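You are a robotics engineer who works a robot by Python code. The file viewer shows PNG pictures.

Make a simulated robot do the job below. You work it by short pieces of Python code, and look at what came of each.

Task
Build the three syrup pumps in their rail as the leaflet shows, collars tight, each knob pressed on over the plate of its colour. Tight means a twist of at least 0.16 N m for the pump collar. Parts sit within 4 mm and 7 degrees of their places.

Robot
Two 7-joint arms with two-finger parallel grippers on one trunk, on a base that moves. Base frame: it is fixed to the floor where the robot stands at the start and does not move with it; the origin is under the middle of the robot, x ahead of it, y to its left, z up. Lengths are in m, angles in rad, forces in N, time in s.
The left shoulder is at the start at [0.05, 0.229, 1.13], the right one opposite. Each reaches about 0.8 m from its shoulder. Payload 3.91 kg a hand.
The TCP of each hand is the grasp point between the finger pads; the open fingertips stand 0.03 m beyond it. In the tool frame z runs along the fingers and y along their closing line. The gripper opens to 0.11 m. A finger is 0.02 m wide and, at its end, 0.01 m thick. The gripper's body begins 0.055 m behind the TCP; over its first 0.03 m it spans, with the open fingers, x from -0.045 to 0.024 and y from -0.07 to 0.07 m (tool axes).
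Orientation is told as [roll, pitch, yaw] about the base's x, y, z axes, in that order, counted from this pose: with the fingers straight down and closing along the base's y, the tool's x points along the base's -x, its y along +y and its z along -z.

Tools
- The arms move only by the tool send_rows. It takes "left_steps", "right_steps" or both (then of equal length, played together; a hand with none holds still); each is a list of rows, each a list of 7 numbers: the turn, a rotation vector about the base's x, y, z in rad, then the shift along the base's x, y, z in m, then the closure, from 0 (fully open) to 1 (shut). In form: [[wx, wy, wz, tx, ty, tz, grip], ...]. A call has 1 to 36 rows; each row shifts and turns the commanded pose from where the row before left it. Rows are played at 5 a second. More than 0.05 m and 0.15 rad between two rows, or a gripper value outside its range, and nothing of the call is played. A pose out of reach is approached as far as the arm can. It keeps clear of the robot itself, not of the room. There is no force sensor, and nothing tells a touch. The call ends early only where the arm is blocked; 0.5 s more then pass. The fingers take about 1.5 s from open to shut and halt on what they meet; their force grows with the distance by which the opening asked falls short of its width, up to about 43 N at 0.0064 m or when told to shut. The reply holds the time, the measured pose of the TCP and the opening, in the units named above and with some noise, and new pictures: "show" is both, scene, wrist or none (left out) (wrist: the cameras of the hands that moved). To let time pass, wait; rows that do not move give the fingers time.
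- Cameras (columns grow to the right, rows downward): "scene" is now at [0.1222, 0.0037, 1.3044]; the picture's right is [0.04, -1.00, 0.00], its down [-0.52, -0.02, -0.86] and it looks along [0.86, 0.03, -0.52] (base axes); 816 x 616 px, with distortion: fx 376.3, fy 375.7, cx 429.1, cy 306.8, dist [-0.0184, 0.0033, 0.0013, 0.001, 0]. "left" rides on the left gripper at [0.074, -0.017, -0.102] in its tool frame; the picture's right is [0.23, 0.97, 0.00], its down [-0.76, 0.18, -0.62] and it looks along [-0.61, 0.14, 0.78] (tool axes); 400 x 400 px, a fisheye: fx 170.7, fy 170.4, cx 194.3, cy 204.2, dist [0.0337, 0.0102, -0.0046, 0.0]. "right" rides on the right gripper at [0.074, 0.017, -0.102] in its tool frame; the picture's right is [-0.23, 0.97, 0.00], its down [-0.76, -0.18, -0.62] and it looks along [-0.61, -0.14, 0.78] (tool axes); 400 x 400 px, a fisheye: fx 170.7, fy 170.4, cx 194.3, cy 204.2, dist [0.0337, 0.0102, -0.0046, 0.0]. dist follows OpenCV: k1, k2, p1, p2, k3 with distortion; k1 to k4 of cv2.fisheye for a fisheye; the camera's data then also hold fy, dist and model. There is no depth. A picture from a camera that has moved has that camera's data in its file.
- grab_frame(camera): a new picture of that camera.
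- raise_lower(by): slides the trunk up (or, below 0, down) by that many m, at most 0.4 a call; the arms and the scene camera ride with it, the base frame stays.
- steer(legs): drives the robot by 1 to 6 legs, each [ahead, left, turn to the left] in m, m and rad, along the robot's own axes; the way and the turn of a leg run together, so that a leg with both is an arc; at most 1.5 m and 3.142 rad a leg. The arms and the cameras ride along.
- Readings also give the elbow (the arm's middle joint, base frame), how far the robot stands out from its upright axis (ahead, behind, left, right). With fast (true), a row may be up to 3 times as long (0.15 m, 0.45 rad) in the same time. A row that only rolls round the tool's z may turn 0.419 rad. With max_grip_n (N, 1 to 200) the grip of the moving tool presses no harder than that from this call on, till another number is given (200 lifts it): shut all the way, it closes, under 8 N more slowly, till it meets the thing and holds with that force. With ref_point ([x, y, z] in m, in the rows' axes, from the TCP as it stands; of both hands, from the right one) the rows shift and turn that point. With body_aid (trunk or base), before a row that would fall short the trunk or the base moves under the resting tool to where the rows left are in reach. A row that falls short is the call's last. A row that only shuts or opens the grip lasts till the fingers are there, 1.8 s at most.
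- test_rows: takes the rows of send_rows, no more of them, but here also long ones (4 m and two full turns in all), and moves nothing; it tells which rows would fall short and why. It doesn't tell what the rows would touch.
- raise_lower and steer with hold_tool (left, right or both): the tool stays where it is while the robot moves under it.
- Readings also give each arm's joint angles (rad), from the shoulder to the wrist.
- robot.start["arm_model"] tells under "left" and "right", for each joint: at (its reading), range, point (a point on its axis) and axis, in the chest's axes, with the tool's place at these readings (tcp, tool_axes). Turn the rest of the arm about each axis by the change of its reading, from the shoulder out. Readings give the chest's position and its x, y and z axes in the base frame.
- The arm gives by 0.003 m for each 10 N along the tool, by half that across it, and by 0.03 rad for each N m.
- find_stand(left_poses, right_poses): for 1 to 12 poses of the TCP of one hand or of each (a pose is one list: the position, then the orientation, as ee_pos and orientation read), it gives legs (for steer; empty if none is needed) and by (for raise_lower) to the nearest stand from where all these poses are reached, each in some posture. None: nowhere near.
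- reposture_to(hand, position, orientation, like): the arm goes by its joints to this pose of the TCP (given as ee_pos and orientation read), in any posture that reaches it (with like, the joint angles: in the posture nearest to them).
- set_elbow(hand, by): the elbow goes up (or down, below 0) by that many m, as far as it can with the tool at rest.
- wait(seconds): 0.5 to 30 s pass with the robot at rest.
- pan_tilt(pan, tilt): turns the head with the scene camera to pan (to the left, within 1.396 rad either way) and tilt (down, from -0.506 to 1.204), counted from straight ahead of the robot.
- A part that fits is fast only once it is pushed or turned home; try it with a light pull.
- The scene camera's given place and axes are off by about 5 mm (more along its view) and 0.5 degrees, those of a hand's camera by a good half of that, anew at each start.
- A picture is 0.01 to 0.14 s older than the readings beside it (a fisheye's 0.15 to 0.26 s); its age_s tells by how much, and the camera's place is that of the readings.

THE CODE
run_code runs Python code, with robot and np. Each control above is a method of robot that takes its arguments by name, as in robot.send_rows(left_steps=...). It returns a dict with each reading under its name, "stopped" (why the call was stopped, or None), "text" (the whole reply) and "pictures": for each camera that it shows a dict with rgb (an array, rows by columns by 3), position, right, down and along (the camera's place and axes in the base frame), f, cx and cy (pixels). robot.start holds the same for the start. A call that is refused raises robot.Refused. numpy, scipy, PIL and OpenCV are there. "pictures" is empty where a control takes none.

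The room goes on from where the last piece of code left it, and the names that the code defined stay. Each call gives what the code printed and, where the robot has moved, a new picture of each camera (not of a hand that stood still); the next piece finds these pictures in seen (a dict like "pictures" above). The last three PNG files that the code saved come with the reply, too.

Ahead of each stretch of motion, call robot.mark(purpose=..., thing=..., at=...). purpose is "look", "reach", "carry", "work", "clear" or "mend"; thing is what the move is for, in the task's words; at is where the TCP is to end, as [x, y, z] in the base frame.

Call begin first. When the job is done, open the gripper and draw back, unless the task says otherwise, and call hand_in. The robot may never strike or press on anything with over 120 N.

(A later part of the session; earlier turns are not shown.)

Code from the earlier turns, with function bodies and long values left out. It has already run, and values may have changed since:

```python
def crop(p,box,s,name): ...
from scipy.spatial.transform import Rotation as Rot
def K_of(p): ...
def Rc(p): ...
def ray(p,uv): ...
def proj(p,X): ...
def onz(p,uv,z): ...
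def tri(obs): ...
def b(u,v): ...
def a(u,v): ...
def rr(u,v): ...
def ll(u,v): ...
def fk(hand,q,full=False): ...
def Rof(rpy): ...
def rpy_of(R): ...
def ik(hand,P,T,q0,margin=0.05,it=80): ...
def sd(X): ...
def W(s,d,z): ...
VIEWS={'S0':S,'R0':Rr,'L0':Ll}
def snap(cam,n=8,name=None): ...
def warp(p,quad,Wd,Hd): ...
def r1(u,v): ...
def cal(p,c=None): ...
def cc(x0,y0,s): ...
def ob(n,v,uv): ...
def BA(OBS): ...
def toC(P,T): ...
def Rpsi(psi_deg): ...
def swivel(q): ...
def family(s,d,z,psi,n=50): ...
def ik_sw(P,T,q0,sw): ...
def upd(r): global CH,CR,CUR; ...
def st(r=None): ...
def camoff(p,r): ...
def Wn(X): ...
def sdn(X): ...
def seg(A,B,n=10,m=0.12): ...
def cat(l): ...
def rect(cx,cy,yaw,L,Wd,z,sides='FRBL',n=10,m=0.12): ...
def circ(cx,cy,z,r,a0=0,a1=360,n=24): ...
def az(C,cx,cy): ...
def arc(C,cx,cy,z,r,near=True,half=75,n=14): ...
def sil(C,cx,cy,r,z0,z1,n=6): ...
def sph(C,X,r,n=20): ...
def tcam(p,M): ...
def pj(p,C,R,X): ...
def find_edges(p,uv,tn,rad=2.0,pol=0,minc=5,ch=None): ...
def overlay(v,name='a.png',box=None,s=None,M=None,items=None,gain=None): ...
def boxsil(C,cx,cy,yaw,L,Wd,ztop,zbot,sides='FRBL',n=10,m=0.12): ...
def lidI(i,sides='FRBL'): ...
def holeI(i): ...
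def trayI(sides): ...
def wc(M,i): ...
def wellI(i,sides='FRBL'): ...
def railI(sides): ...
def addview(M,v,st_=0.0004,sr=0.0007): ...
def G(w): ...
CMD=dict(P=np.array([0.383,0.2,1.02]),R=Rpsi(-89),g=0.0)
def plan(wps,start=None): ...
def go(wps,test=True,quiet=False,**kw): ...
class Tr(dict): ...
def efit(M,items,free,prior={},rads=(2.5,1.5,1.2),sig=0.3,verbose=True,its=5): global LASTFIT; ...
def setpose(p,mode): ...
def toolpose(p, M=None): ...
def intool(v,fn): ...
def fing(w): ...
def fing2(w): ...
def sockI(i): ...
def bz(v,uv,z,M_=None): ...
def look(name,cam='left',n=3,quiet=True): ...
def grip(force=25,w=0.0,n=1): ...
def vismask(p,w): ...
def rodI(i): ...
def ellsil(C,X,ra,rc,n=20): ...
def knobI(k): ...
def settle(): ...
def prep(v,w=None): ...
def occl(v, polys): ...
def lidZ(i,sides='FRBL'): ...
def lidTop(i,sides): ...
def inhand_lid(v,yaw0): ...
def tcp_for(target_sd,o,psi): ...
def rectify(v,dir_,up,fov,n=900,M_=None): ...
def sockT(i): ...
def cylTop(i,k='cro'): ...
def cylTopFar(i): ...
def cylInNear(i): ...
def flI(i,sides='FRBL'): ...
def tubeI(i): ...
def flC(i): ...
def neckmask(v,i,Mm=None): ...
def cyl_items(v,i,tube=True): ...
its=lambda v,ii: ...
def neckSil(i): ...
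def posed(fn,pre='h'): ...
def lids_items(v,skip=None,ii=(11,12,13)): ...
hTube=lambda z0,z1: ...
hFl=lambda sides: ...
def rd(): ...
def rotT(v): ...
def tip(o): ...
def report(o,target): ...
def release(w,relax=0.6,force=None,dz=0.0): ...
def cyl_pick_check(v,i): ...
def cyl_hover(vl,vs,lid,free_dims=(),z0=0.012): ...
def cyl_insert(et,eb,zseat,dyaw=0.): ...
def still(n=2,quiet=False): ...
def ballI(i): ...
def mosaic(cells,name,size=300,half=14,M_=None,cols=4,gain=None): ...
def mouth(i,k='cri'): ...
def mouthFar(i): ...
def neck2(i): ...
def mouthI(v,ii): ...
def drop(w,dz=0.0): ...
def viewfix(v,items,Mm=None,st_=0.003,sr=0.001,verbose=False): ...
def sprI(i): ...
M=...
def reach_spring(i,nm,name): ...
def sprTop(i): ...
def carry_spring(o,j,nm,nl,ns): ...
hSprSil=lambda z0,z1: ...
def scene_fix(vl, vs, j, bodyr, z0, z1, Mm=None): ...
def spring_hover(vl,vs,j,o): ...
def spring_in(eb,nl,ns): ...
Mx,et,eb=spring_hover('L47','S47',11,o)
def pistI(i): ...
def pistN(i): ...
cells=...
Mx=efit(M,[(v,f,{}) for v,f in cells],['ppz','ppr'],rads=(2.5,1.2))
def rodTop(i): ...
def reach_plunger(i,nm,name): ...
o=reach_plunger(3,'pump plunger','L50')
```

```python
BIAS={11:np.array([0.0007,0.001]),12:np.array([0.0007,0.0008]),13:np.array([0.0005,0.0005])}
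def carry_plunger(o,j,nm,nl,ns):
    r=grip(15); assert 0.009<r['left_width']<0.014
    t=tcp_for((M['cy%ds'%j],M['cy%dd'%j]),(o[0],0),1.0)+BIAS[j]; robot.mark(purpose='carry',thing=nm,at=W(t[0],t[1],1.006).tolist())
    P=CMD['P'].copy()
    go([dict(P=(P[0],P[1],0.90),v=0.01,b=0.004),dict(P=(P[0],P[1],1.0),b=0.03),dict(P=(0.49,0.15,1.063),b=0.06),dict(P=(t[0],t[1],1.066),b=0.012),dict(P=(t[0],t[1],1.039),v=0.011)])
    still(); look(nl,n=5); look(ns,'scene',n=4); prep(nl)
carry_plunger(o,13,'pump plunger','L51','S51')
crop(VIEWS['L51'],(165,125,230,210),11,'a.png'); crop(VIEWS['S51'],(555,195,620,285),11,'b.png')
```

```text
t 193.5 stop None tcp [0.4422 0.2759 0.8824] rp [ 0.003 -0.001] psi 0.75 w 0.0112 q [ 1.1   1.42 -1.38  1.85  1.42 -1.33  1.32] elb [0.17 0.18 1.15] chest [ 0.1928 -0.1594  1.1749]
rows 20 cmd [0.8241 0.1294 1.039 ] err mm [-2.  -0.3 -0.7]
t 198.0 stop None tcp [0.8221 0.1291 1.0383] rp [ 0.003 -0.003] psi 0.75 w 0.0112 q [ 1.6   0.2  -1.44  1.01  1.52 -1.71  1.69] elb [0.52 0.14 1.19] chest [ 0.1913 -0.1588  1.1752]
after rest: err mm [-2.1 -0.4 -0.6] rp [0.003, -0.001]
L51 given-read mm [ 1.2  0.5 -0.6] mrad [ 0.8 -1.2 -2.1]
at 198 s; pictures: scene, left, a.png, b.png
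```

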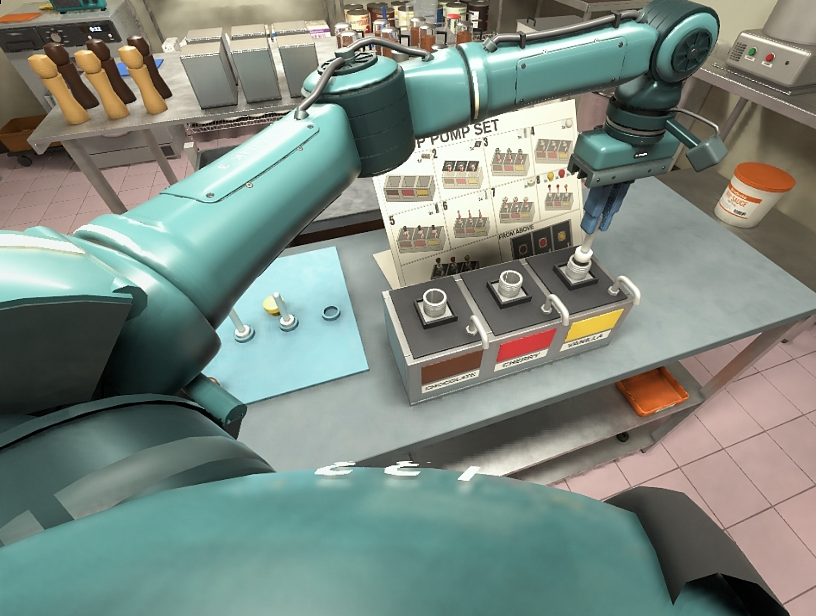

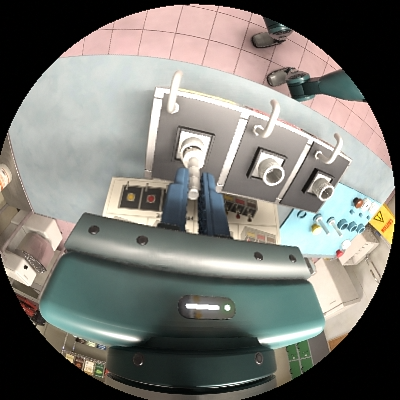

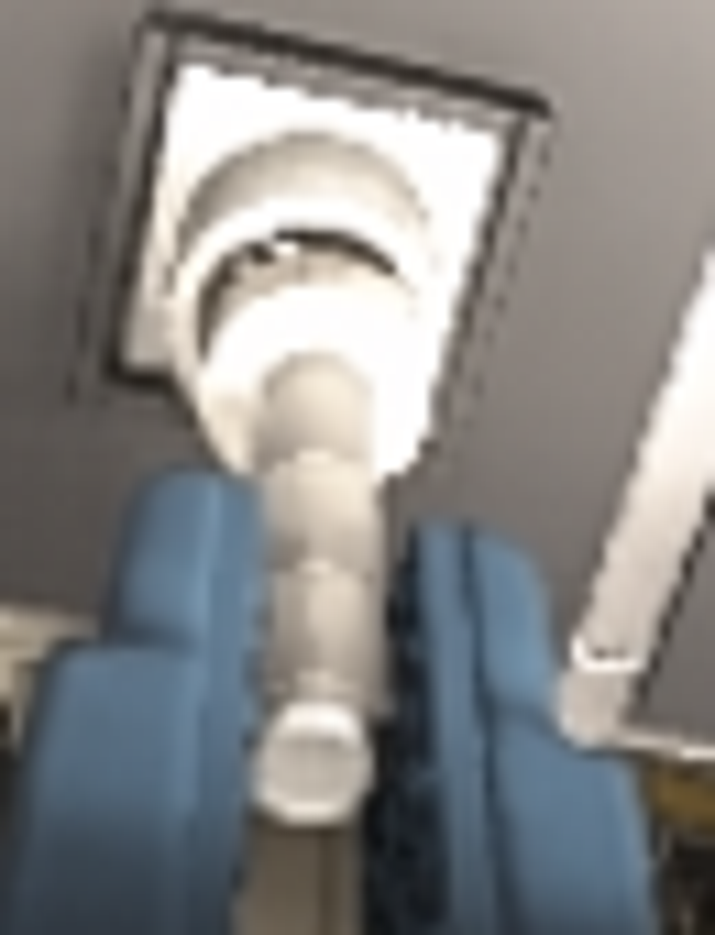

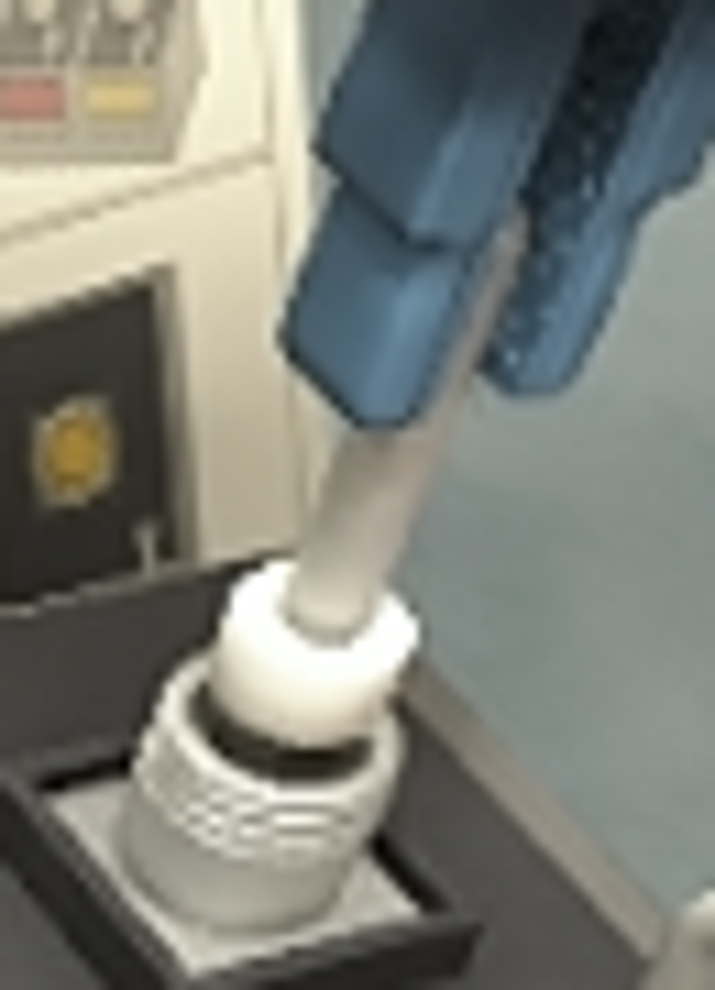

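```python
M.update(plen=0.079,pth=0.0135,pr=0.0059,ppr=0.0118)
hRodTop=posed(lambda M,C:arc(C,0,0,-0.001,M['pr']-0.0002,False,60,8)); hRodSil=lambda z0,z1:posed(lambda M,C:sil(C,0,0,M['pr'],z0,z1,8))
hPisSil=posed(lambda M,C:sil(C,0,0,M['ppr'],-M['plen']+0.005,-M['plen']+M['pth']-0.001,5))
hPisBot=posed(lambda M,C:arc(C,0,0,-M['plen'],M['ppr']-0.0005,True,60,10))
hPisTopN=posed(lambda M,C:arc(C,0,0,-M['plen']+M['pth'],M['ppr'],True,70,10))
hPisTopF=posed(lambda M,C:cat([circ(0,0,-M['plen']+M['pth'],M['ppr'],az(C,0,0)+a0,az(C,0,0)+a1,4) for a0,a1 in ((95,140),(220,265))]))
def mouthNear(j,half=70): return lambda M,C: arc(C,M['cy%ds'%j],M['cy%dd'%j],M['cz2'],M['cri'],True,half,10)
def neckBase(j): return lambda M,C: arc(C,M['cy%ds'%j],M['cy%dd'%j],M['cz2']-M['fo'],M['cro'],True,70,10)
def plunger_hover(vl,vs,j,o,dims=()):
    Mx,ml,ms=scene_fix(vl,vs,j,0.0125,0.008,0.086)
    ks=['cy%ds'%j,'cy%dd'%j]
    Mx=efit(Mx,[(vl,mouthNear(j),{}),(vs,neck2(j),{}),(vs,mouthNear(j),{})],ks,{k:0.0005 for k in ks},rads=(1.5,1.2)); I0=LASTFIT[0]
    P,R=toolpose(VIEWS[vl],Mx); X=P+R@np.array([o[0],0,o[2]]); Mx.update(hs=X[0],hd=X[1],hz=X[2],ha=0.,hb=0.)
    I=[(vl,hRodTop,{}),(vl,hRodSil(-0.05,-0.02),{}),(vl,hPisTopN,{}),(vl,hPisTopF,{}),(vs,hRodSil(-0.058,-0.038),{}),(vs,hPisSil,{}),(vs,hPisBot,{}),(vs,hPisTopF,{})]
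    Mx=efit(Mx,I+I0,['hs','hd','hz','ha','hb']+list(dims),{'hz':0.0007,'ha':0.01,'hb':0.01},rads=(2,1.5,1.2))
    top=np.array([Mx['hs'],Mx['hd'],Mx['hz']]); bot=top+Rot.from_rotvec([Mx['ha'],Mx['hb'],0]).as_matrix()@[0,0,-Mx['plen']]; L=np.array([Mx[k] for k in ks])
    print('top in tool',((R.T@(top-P))*1e3).round(1),'bot in tool',((R.T@(bot-P))*1e3).round(1),'axis-top',((L-top[:2])*1e3).round(1),'axis-bot',((L-bot[:2])*1e3).round(1),'bot z',bot[2].round(4))
    c=pj(VIEWS[vs],*tcam(VIEWS[vs],Mx),bot[None])[0].astype(int).tolist()
    overlay(vl,'a.png',(170,135,220,205),12); overlay(vs,'b.png',(c[0]-25,c[1]-40,c[0]+25,c[1]+30),12)
    return Mx,L-top[:2],L-bot[:2]
Mx,et,eb=plunger_hover('L51','S51',13,o,('plen','pth','ppr'))
```

```text
lids [np.float64(0.5919), np.float64(0.7083), np.float64(0.8241), np.float64(0.1263), np.float64(0.1284), np.float64(0.1304)] view [ 0.2 -0.3 -0.   0.1 -2.1  0.8]
cy13s=0.8229(0.1) cy13d=0.1293(0.1)
cost 7.2 med px {'L51': (0.17, 10), 'S51': (0.19, 18)}
hs=0.8219(0.4) hd=0.1296(0.4) hz=1.0307(0.5) ha=-0.0044(6.2) hb=-0.0065(6.0) plen=0.0769(0.5) pth=0.0117(0.4) ppr=0.0120(0.1)
cost 23.7 med px {'L51': (0.17, 28), 'S51': (0.15, 62)}
top in tool [-0.9  0.5  7.6] bot in tool [-0.4 -0.1 84.6] axis-top [ 1.  -0.2] axis-bot [0.5 0.1] bot z 0.9538
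a.png (170, 135, 220, 205) 12
b.png (556, 217, 606, 287) 12
at 198 s; pictures: a.png, b.png
```

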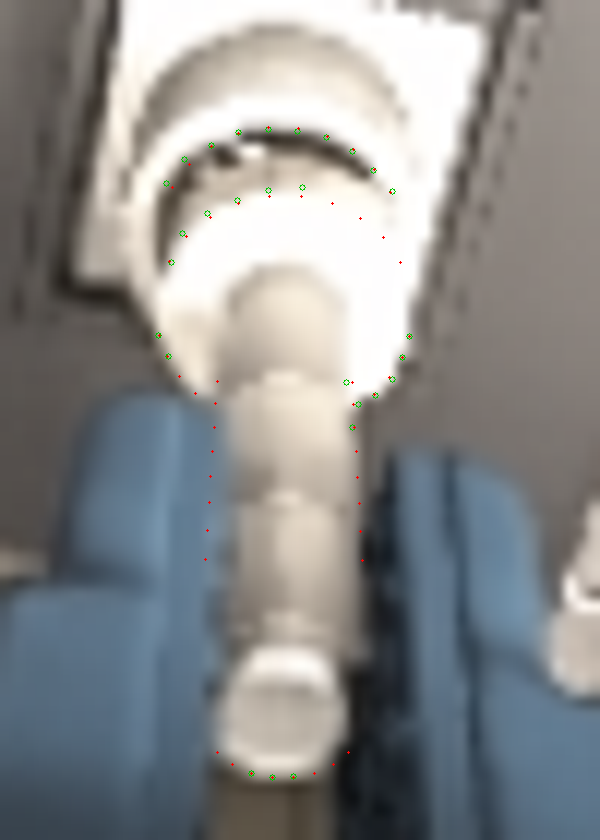

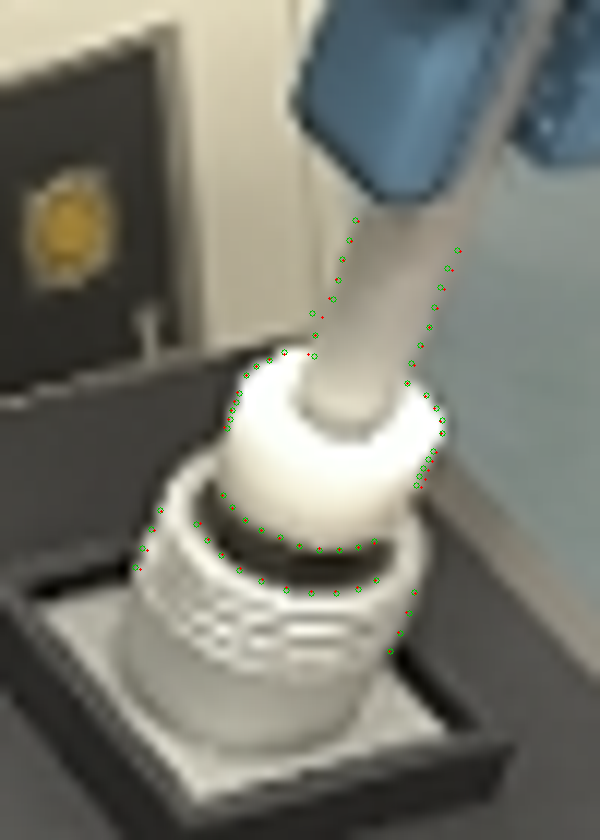

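```python
M.update(plen=0.0775,pth=0.012,ppr=0.0119)
Pn=CMD['P']+[0.0007,0,0]
r=go([dict(P=Pn+[0,0,-0.002],v=0.003,b=0.001),dict(P=Pn+[0,0,-0.018],v=0.004)])
still(1); L52=look('L52'); S52=look('S52','scene')
crop(L52,(165,125,230,210),9,'a.png'); crop(S52,(555,205,620,290),9,'b.png')
```

```text
rows 5 cmd [0.8248 0.1294 1.021 ] err mm [-1.1  1.1 -0.1]
t 199.8 stop None tcp [0.8238 0.1305 1.0209] rp [ 0.003 -0.001] psi 0.75 w 0.0112 q [ 1.57  0.2  -1.44  1.01  1.5  -1.68  1.69] elb [0.52 0.14 1.18] chest [ 0.1913 -0.1588  1.1752]
after rest: err mm [-1.2  1.1  0.1] rp [0.003, -0.001]
L52 given-read mm [ 0.7  0.9 -0.4] mrad [ 1.8 -1.1 -1.6]
at 200 s; pictures: scene, left, a.png, b.png
```

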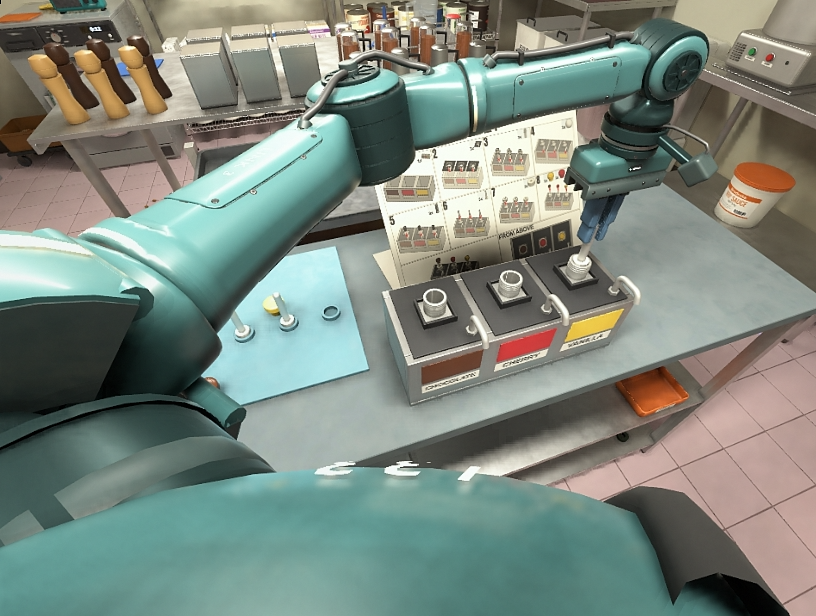

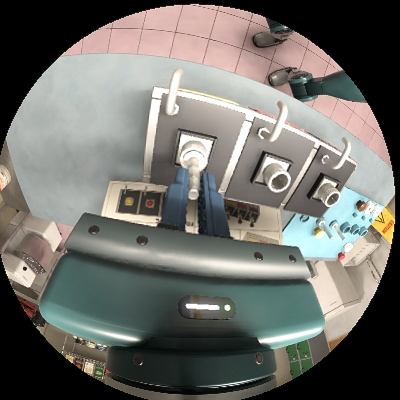

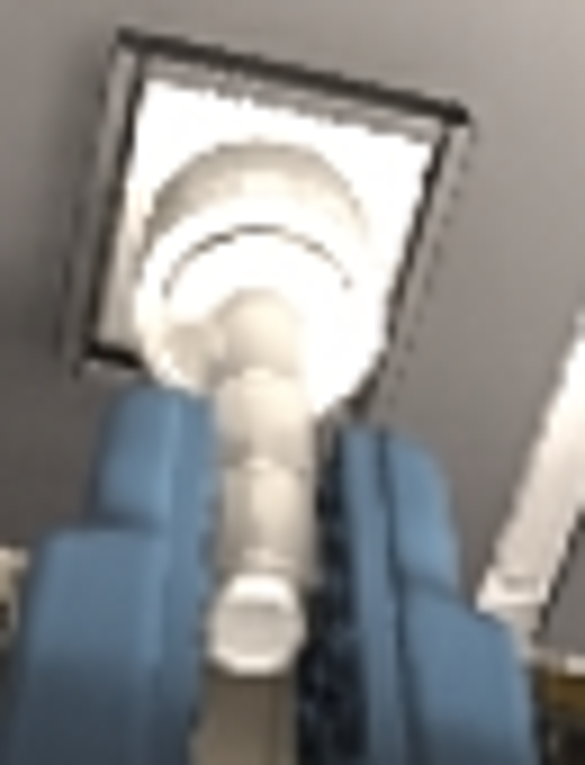

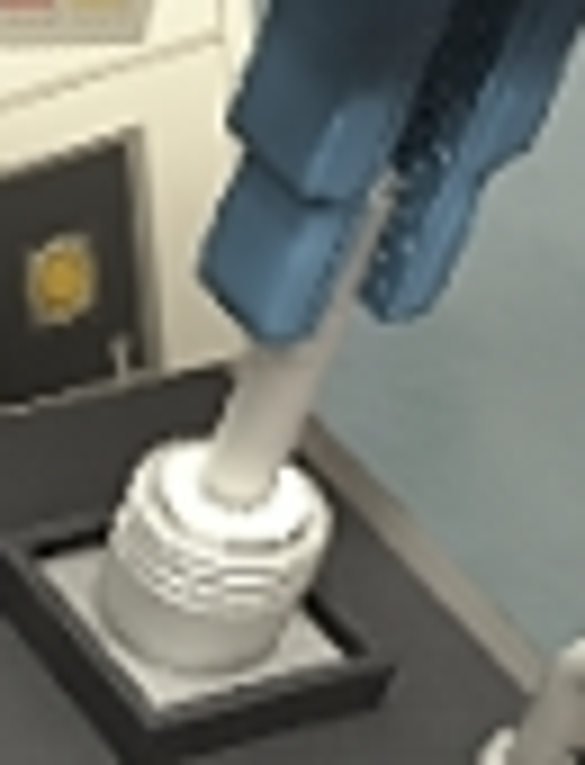

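```python
P=CMD['P']
r=go([dict(P=(P[0],P[1]-0.0004,1.003),v=0.006)])
robot.mark(purpose='clear',thing='pump plunger',at=W(*CMD['P'][:2],1.04).tolist())
drop(0.03); L53=look('L53'); S53=look('S53','scene'); prep('L53')
crop(L53,(160,125,230,210),9,'a.png'); crop(S53,(555,205,620,290),9,'b.png')
```

```text
rows 4 cmd [0.8248 0.129  1.003 ] err mm [-1.   0.1  2.4]
t 201.4 stop None tcp [0.8238 0.1291 1.0054] rp [ 0.002 -0.004] psi 0.75 w 0.0112 q [ 1.54  0.2  -1.45  1.02  1.48 -1.66  1.69] elb [0.52 0.14 1.17] chest [ 0.1909 -0.1586  1.1753]
t 202.3 stop None tcp [0.8245 0.1299 1.0031] rp [ 0.002 -0.004] psi 0.75 w 0.0299 q [ 1.54  0.2  -1.45  1.02  1.48 -1.66  1.69] elb [0.53 0.14 1.17] chest [ 0.1912 -0.1588  1.1752]
L53 given-read mm [ 1.6  1.6 -0.3] mrad [ 0.8  1.2 -1.4]
at 202 s; pictures: scene, left, a.png, b.png
```

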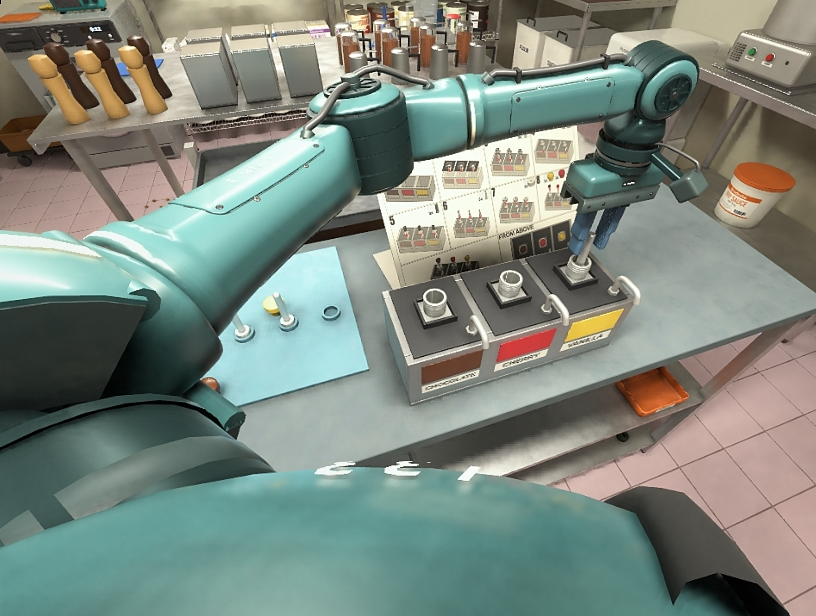

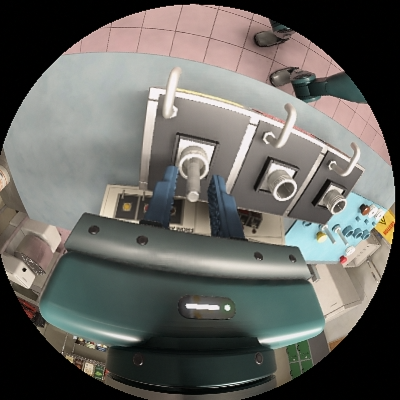

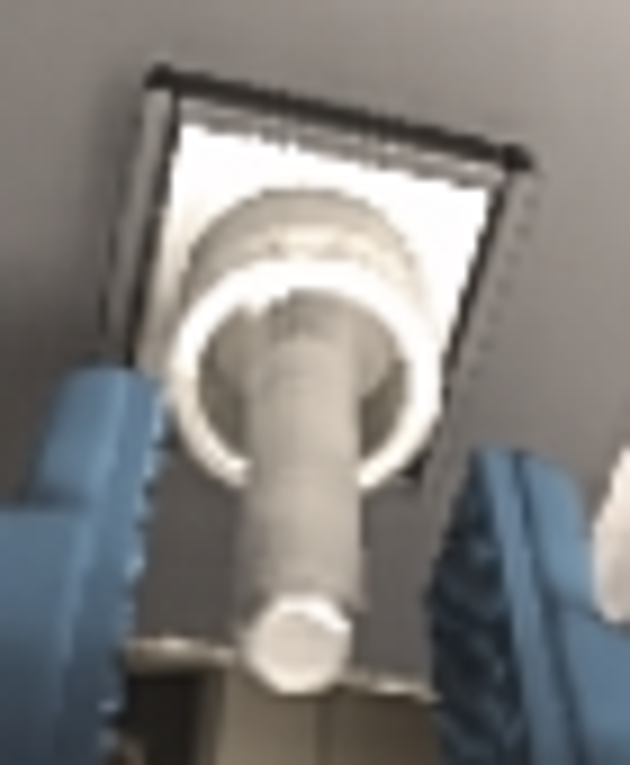

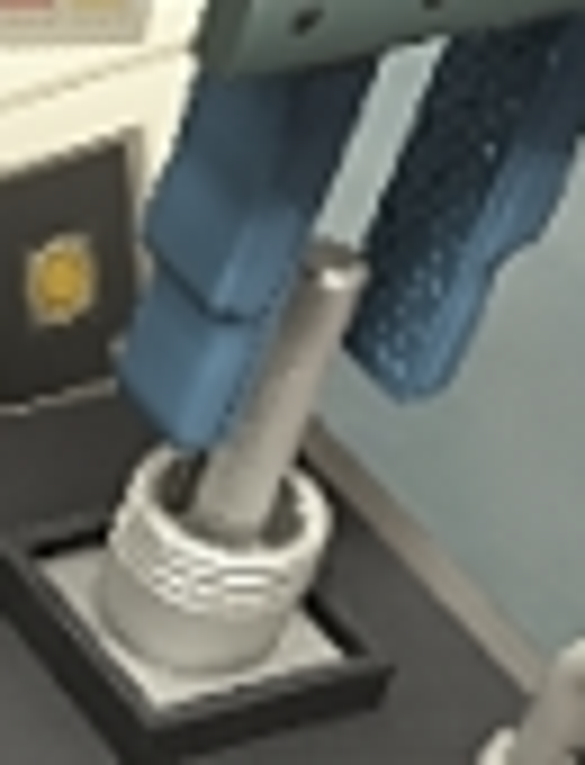

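```python
def reach_plunger(i,nm,name):
    t=np.array([M['p%ds'%i]+0.001,M['p%dd'%i]])
    robot.mark(purpose='reach',thing=nm,at=W(t[0],t[1],0.883).tolist())
    P=CMD['P'].copy()
    go([dict(P=(P[0],P[1],1.055),v=0.025,b=0.012),dict(P=(0.47,0.17,1.02),w=0.03,b=0.06),dict(P=(t[0],t[1],0.96),b=0.022),dict(P=(t[0],t[1],0.883),v=0.018)])
    still(); look(name); prep(name)
    Mx=efit(M,[(name,rodTop(i),{'minc':3})],['p%ds'%i,'p%dd'%i,'pz'],{'pz':0.0007},rads=(3,1.5,1.2))
    P_,R_=toolpose(VIEWS[name]); o=R_.T@(np.array([Mx['p%ds'%i],Mx['p%dd'%i],Mx['pz']])-P_); print('in tool mm',(o*1e3).round(1))
    overlay(name,'a.png',(150,120,240,210),7,Mx,[(name,rodTop(i),{}),(name,pistN(i),{})]); return o
o=reach_plunger(2,'second pump plunger','L54')
```

```text
rows 20 cmd [0.368  0.2738 0.883 ] err mm [-1.3 -0.1 -0.7]
t 206.8 stop None tcp [0.3666 0.2737 0.8823] rp [ 0.002 -0.003] psi 0.75 w 0.0299 q [ 1.16  1.65 -1.51  1.93  1.47 -1.23  1.19] elb [0.11 0.15 1.17] chest [ 0.1924 -0.1596  1.1717]
after rest: err mm [-0.9 -0.5 -0.3] rp [0.002, -0.004]
L54 given-read mm [-0.2  2.2 -0.5] mrad [ 3.8 -0.5 -1.4]
p2s=0.3670(0.1) p2d=0.2738(0.5) pz=0.8750(0.6)
cost 11.4 med px {'L54': (0.2, 24)}
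in tool mm [-0.4  0.   7.7]
a.png (150, 120, 240, 210) 7
at 207 s; pictures: scene, left, a.png
```

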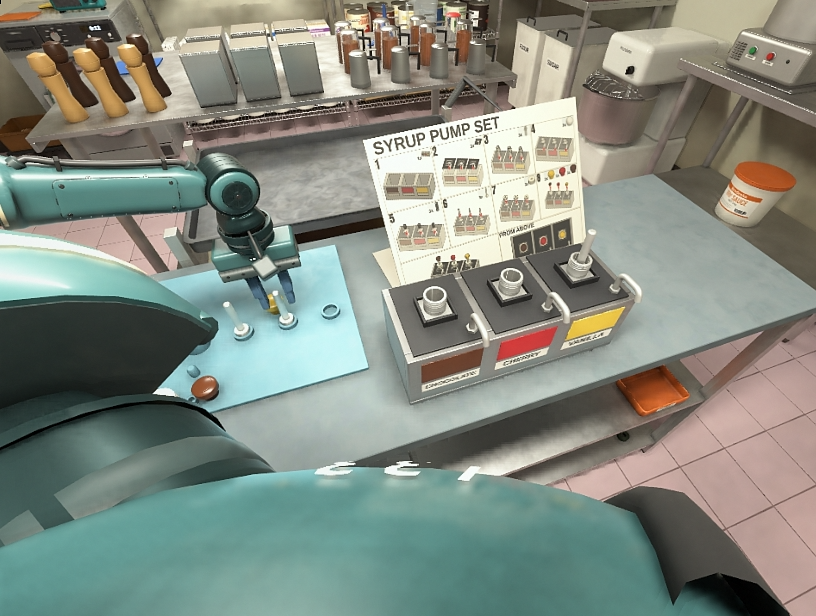

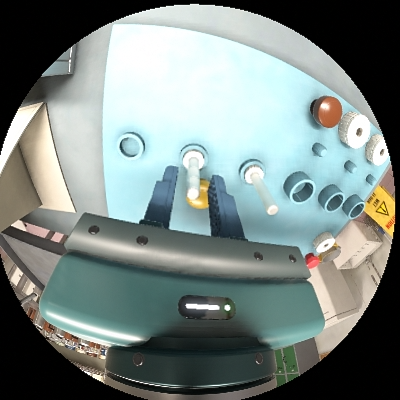

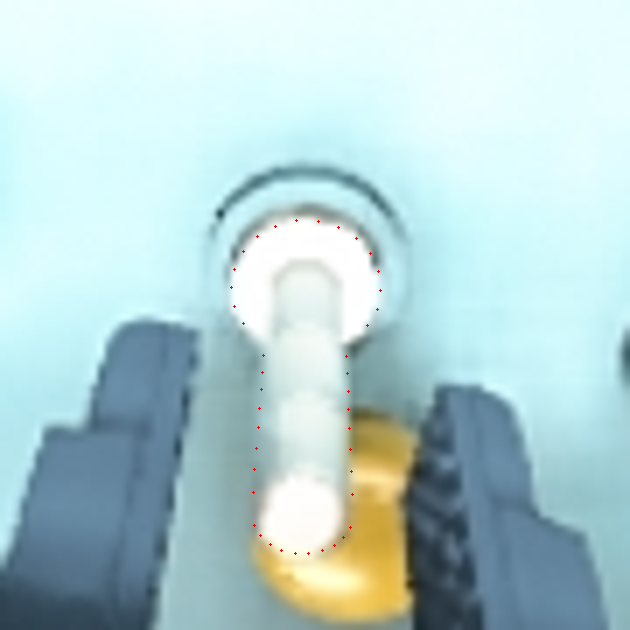

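```python
carry_plunger(o,12,'second pump plunger','L55','S55')
Mx,et,eb=plunger_hover('L55','S55',12,o)
```

```text
t 209.1 stop None tcp [0.3671 0.2734 0.8828] rp [ 0.002 -0.004] psi 0.75 w 0.0111 q [ 1.16  1.65 -1.51  1.94  1.47 -1.23  1.19] elb [0.11 0.15 1.17] chest [ 0.1923 -0.1597  1.1717]
rows 18 cmd [0.7087 0.1281 1.039 ] err mm [-1.  -0.5 -1.2]
t 213.1 stop None tcp [0.7078 0.1276 1.0378] rp [ 0.002 -0.004] psi 0.75 w 0.0111 q [ 1.56  0.59 -1.38  1.61  1.57 -1.76  1.91] elb [0.42 0.21 1.17] chest [ 0.192  -0.1601  1.1724]
after rest: err mm [-1.1 -0.6 -0.9] rp [0.002, -0.004]
L55 given-read mm [-1.4 -0.2 -2.2] mrad [ 2.4 -1.2 -1.5]
lids [np.float64(0.5919), np.float64(0.7084), np.float64(0.8241), np.float64(0.1263), np.float64(0.1285), np.float64(0.1302)] view [ 0.2 -0.1  1.3 -0.4 -0.6  1.2]
cy12s=0.7076(0.1) cy12d=0.1280(0.1)
cost 9.1 med px {'L55': (0.29, 10), 'S55': (0.13, 18)}
hs=0.7078(0.3) hd=0.1284(0.3) hz=1.0318(0.2) ha=0.0037(4.1) hb=0.0037(5.7)
cost 24.7 med px {'L55': (0.19, 27), 'S55': (0.11, 62)}
top in tool [-1.  -0.1  7.5] bot in tool [-1.   0.1 85. ] axis-top [-0.2 -0.4] axis-bot [ 0.1 -0.7] bot z 0.9543
a.png (170, 135, 220, 205) 12
b.png (487, 231, 537, 301) 12
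at 214 s; pictures: scene, left, a.png, b.png
```

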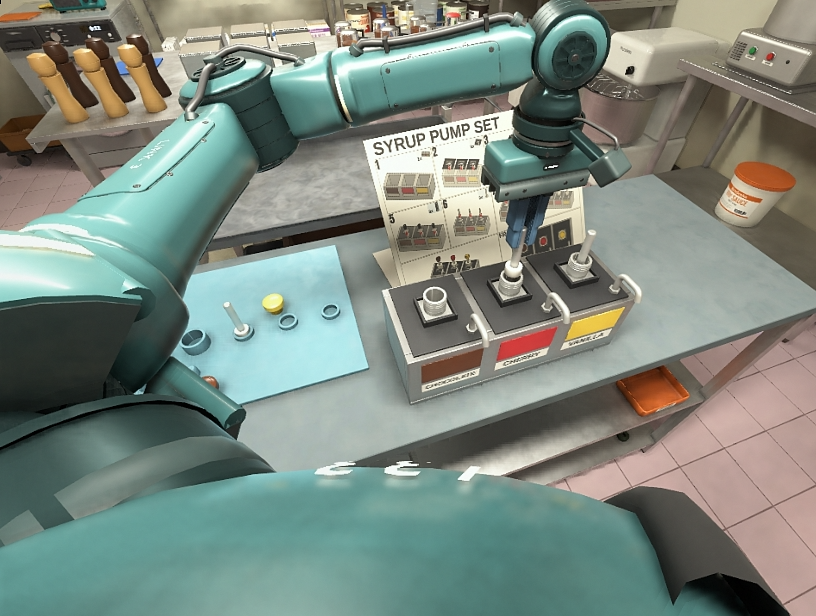

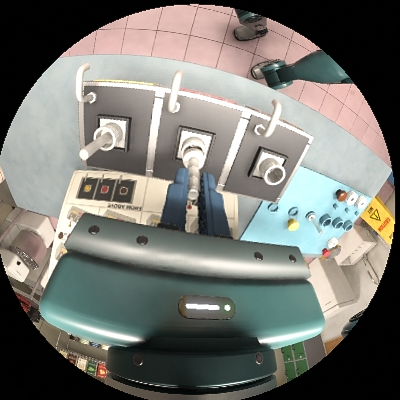

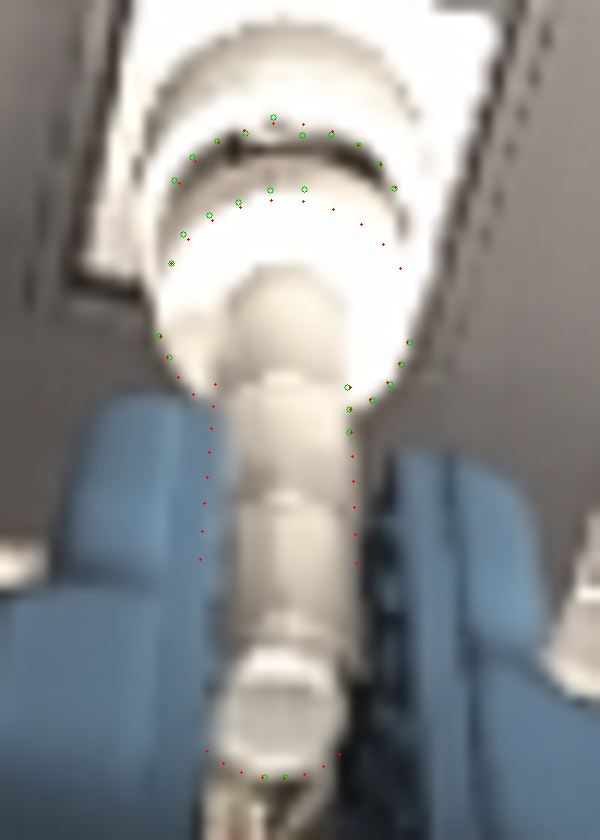

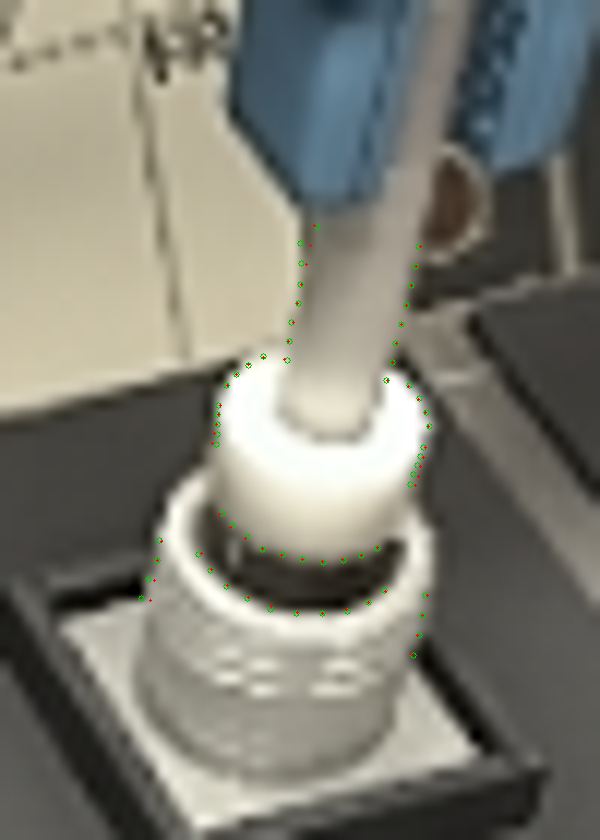

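```python
def plunger_in(e,nl,ns):
    Pn=CMD['P']+np.r_[e,0]
    r=go([dict(P=Pn+[0,0,-0.002],v=0.003,b=0.001),dict(P=Pn+[0,0,-0.016],v=0.004,b=0.003),dict(P=(Pn[0],Pn[1],1.005),v=0.006)])
    look(nl); look(ns,'scene'); prep(nl); crop(VIEWS[nl],(160,125,230,210),7,'a.png')
plunger_in(np.array([0.0001,-0.0006]),'L56','S56'); crop(VIEWS['S56'],(485,225,550,310),7,'b.png')
```

```text
rows 8 cmd [0.7088 0.1275 1.005 ] err mm [-1.   0.3  0. ]
t 215.6 stop None tcp [0.7079 0.1278 1.005 ] rp [ 0.002 -0.004] psi 0.75 w 0.0111 q [ 1.5   0.59 -1.41  1.63  1.52 -1.7   1.91] elb [0.42 0.21 1.16] chest [ 0.192  -0.1601  1.1723]
L56 given-read mm [ 0.7  0.4 -0.4] mrad [ 1.9  1.  -2. ]
at 216 s; pictures: scene, left, a.png, b.png
```

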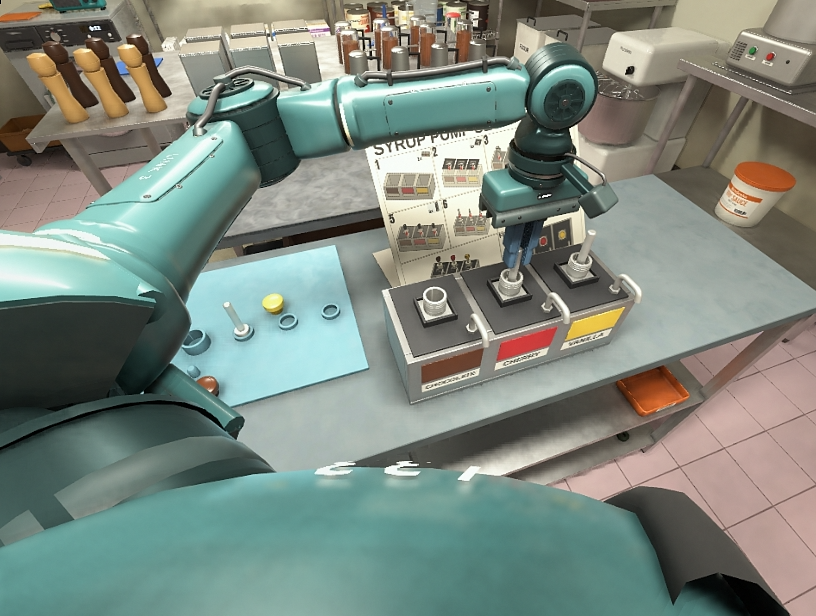

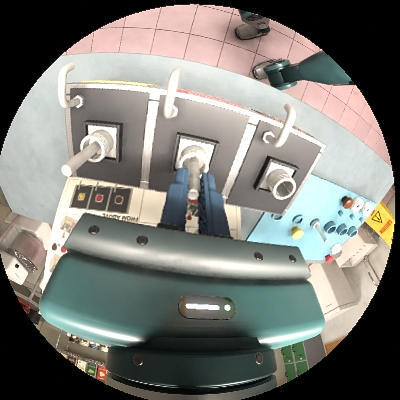

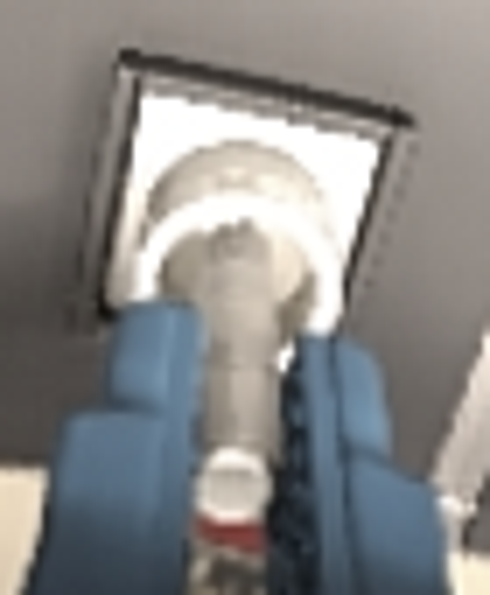

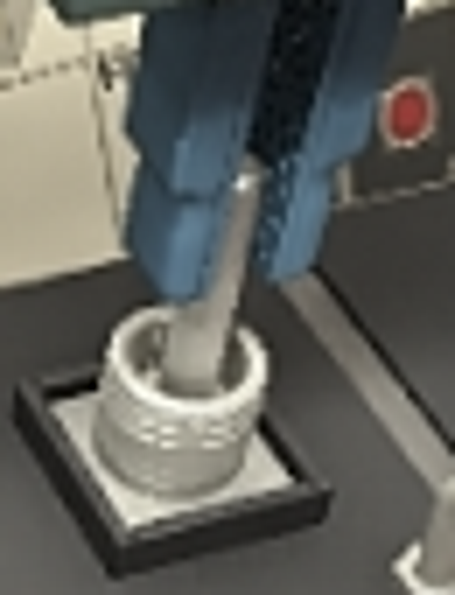

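```python
robot.mark(purpose='clear',thing='second pump plunger',at=W(*CMD['P'][:2],1.04).tolist())
drop(0.03); L57=look('L57'); prep('L57'); crop(L57,(160,125,230,210),6,'b.png')
o=reach_plunger(1,'third pump plunger','L58')
```

```text
t 216.8 stop None tcp [0.7078 0.1278 1.005 ] rp [ 0.002 -0.004] psi 0.75 w 0.0301 q [ 1.5   0.59 -1.41  1.63  1.52 -1.7   1.91] elb [0.42 0.21 1.16] chest [ 0.1919 -0.1601  1.1723]
L57 given-read mm [ 0.7  0.4 -0.4] mrad [ 2.   1.  -2.1]
rows 19 cmd [0.2924 0.2726 0.883 ] err mm [-0.2 -0.1  0.9]
t 221.0 stop None tcp [0.2922 0.2725 0.8839] rp [ 0.002 -0.003] psi 0.75 w 0.0301 q [ 1.28  1.84 -1.69  1.94  1.49 -1.17  1.  ] elb [0.08 0.1  1.19] chest [ 0.1921 -0.16    1.1753]
after rest: err mm [-0.3 -0.3  1.1] rp [0.002, -0.004]
L58 given-read mm [0.1 1.9 0.5] mrad [ 1.4  1.5 -1.4]
p1s=0.2918(0.2) p1d=0.2734(0.5) pz=0.8750(0.7)
cost 19.2 med px {'L58': (0.41, 24)}
in tool mm [-1.2  0.2  9.1]
a.png (150, 120, 240, 210) 7
at 222 s; pictures: scene, left, b.png, a.png
```

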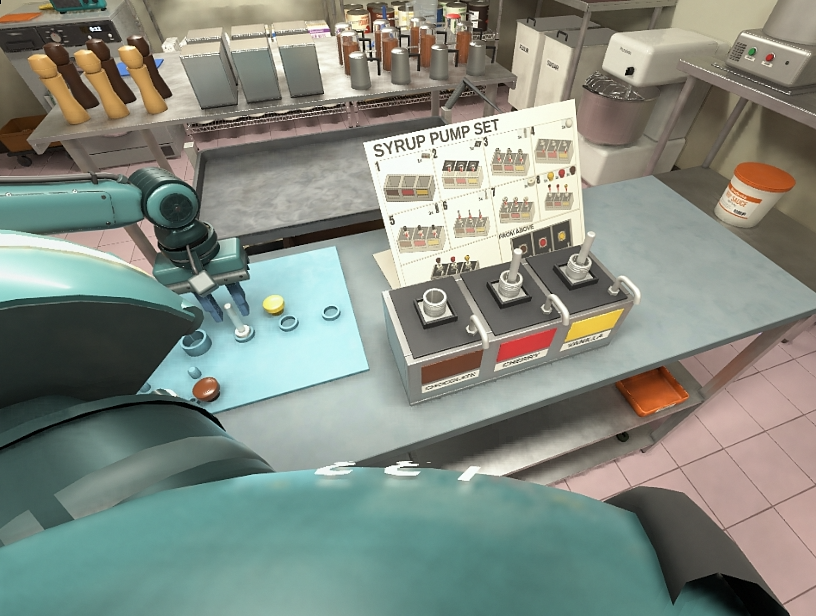

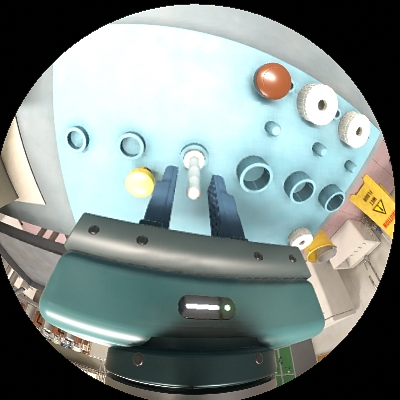

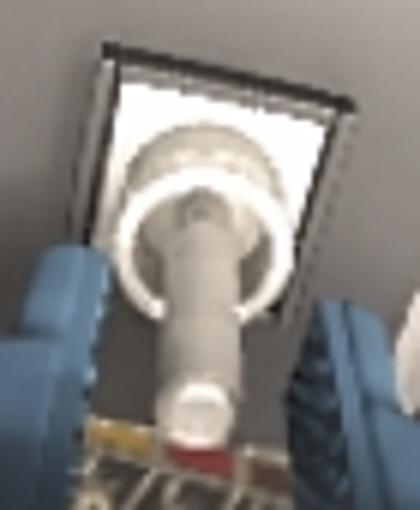

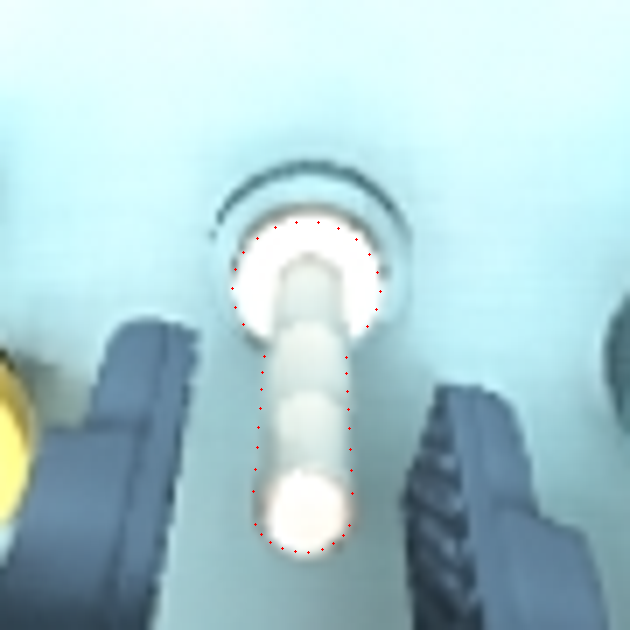

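```python
o=np.array([-0.0007,0,0.0083])
carry_plunger(o,11,'third pump plunger','L59','S59')
Mx,et,eb=plunger_hover('L59','S59',11,o)
```

```text
t 223.3 stop None tcp [0.292  0.2722 0.8841] rp [ 0.002 -0.004] psi 0.75 w 0.0112 q [ 1.28  1.84 -1.69  1.94  1.49 -1.17  1.  ] elb [0.08 0.1  1.19] chest [ 0.1921 -0.1599  1.1753]
rows 17 cmd [0.5923 0.1269 1.039 ] err mm [0.1 0.9 1.4]
t 227.2 stop None tcp [0.5924 0.1278 1.0404] rp [ 0.002 -0.004] psi 0.75 w 0.0111 q [ 1.48  0.94 -1.29  2.04  1.61 -1.78  1.98] elb [0.31 0.22 1.17] chest [ 0.1922 -0.1597  1.1785]
after rest: err mm [0.2 0.7 1.4] rp [0.002, -0.004]
L59 given-read mm [-0.4  1.1  0.7] mrad [ 2.1  1.2 -0.6]
lids [np.float64(0.592), np.float64(0.7085), np.float64(0.824), np.float64(0.1266), np.float64(0.1285), np.float64(0.13)] view [-0.  -0.6  0.6 -0.9  1.   0.5]
cy11s=0.5914(0.1) cy11d=0.1265(0.1)
cost 3.7 med px {'L59': (0.05, 10), 'S59': (0.06, 18)}
hs=0.5918(0.3) hd=0.1272(0.3) hz=1.0333(0.3) ha=0.0001(3.5) hb=-0.0038(4.9)
cost 21.3 med px {'L59': (0.1, 30), 'S59': (0.12, 61)}
top in tool [-0.3  0.5  7.7] bot in tool [-0.1 -0.  85.2] axis-top [-0.4 -0.7] axis-bot [-0.7 -0.7] bot z 0.9558
a.png (170, 135, 220, 205) 12
b.png (409, 253, 459, 323) 12
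at 228 s; pictures: scene, left, a.png, b.png
```

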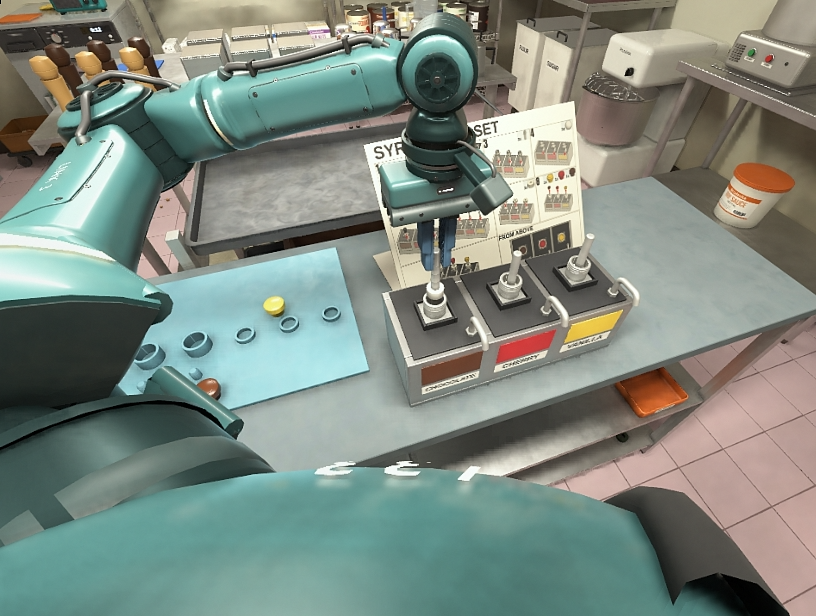

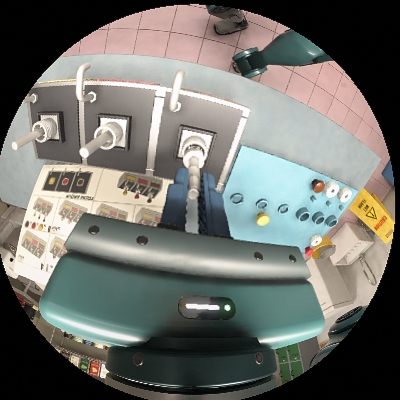

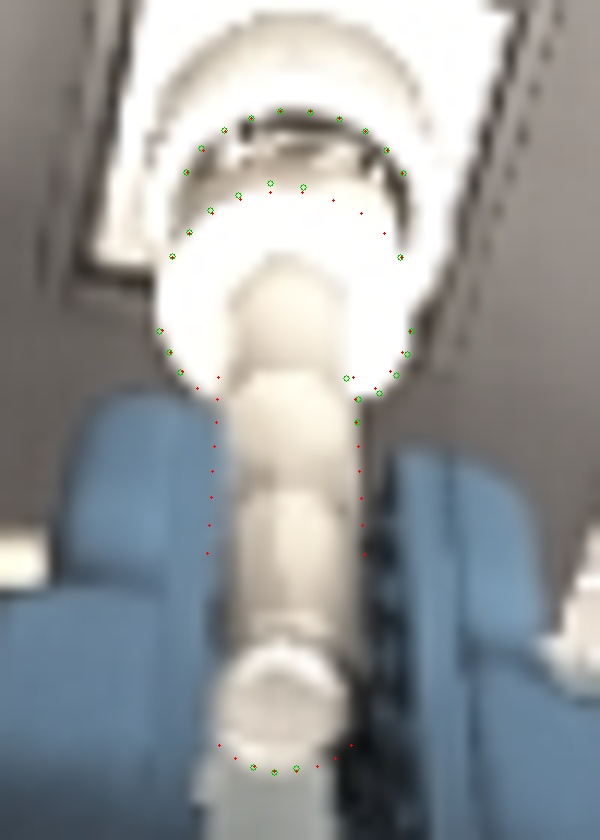

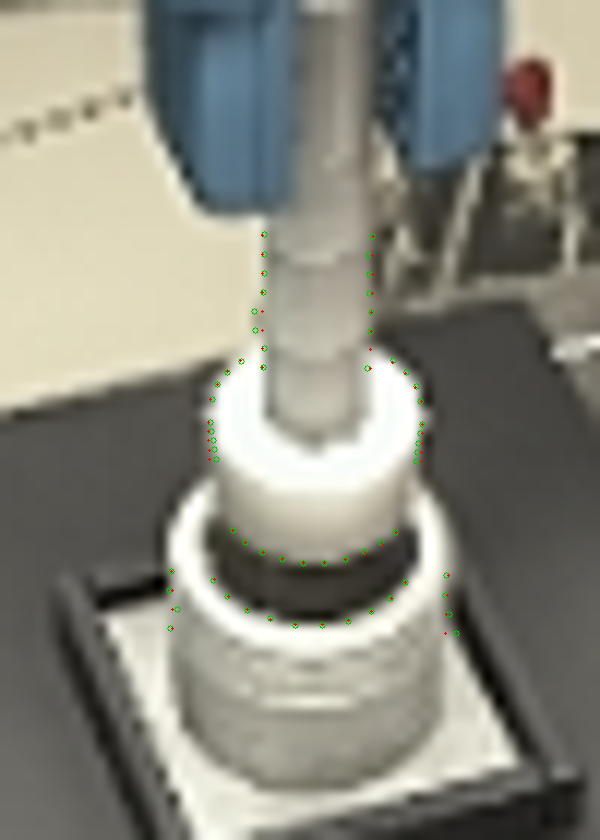

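```python
import inspect
print(CMD)
plunger_in(np.array([-0.0006,-0.0007]),'L60','S60')
```

```text
{'P': array([0.5923, 0.1269, 1.039 ]), 'R': array([[-0.9736, -0.2284,  0.    ],
       [-0.2284,  0.9736, -0.    ],
       [ 0.    ,  0.    , -1.    ]]), 'g': 1.0}
rows 8 cmd [0.5917 0.1262 1.005 ] err mm [-0.4 -0.  -0.3]
t 229.6 stop None tcp [0.5912 0.1262 1.0047] rp [ 0.002 -0.003] psi 0.75 w 0.0111 q [ 1.41  0.96 -1.32  2.06  1.54 -1.72  1.97] elb [0.31 0.22 1.15] chest [ 0.1922 -0.1598  1.1785]
L60 given-read mm [-0.2  0.8 -0.6] mrad [ 1.6 -2.2 -0.9]
at 230 s; pictures: scene, left, a.png
```

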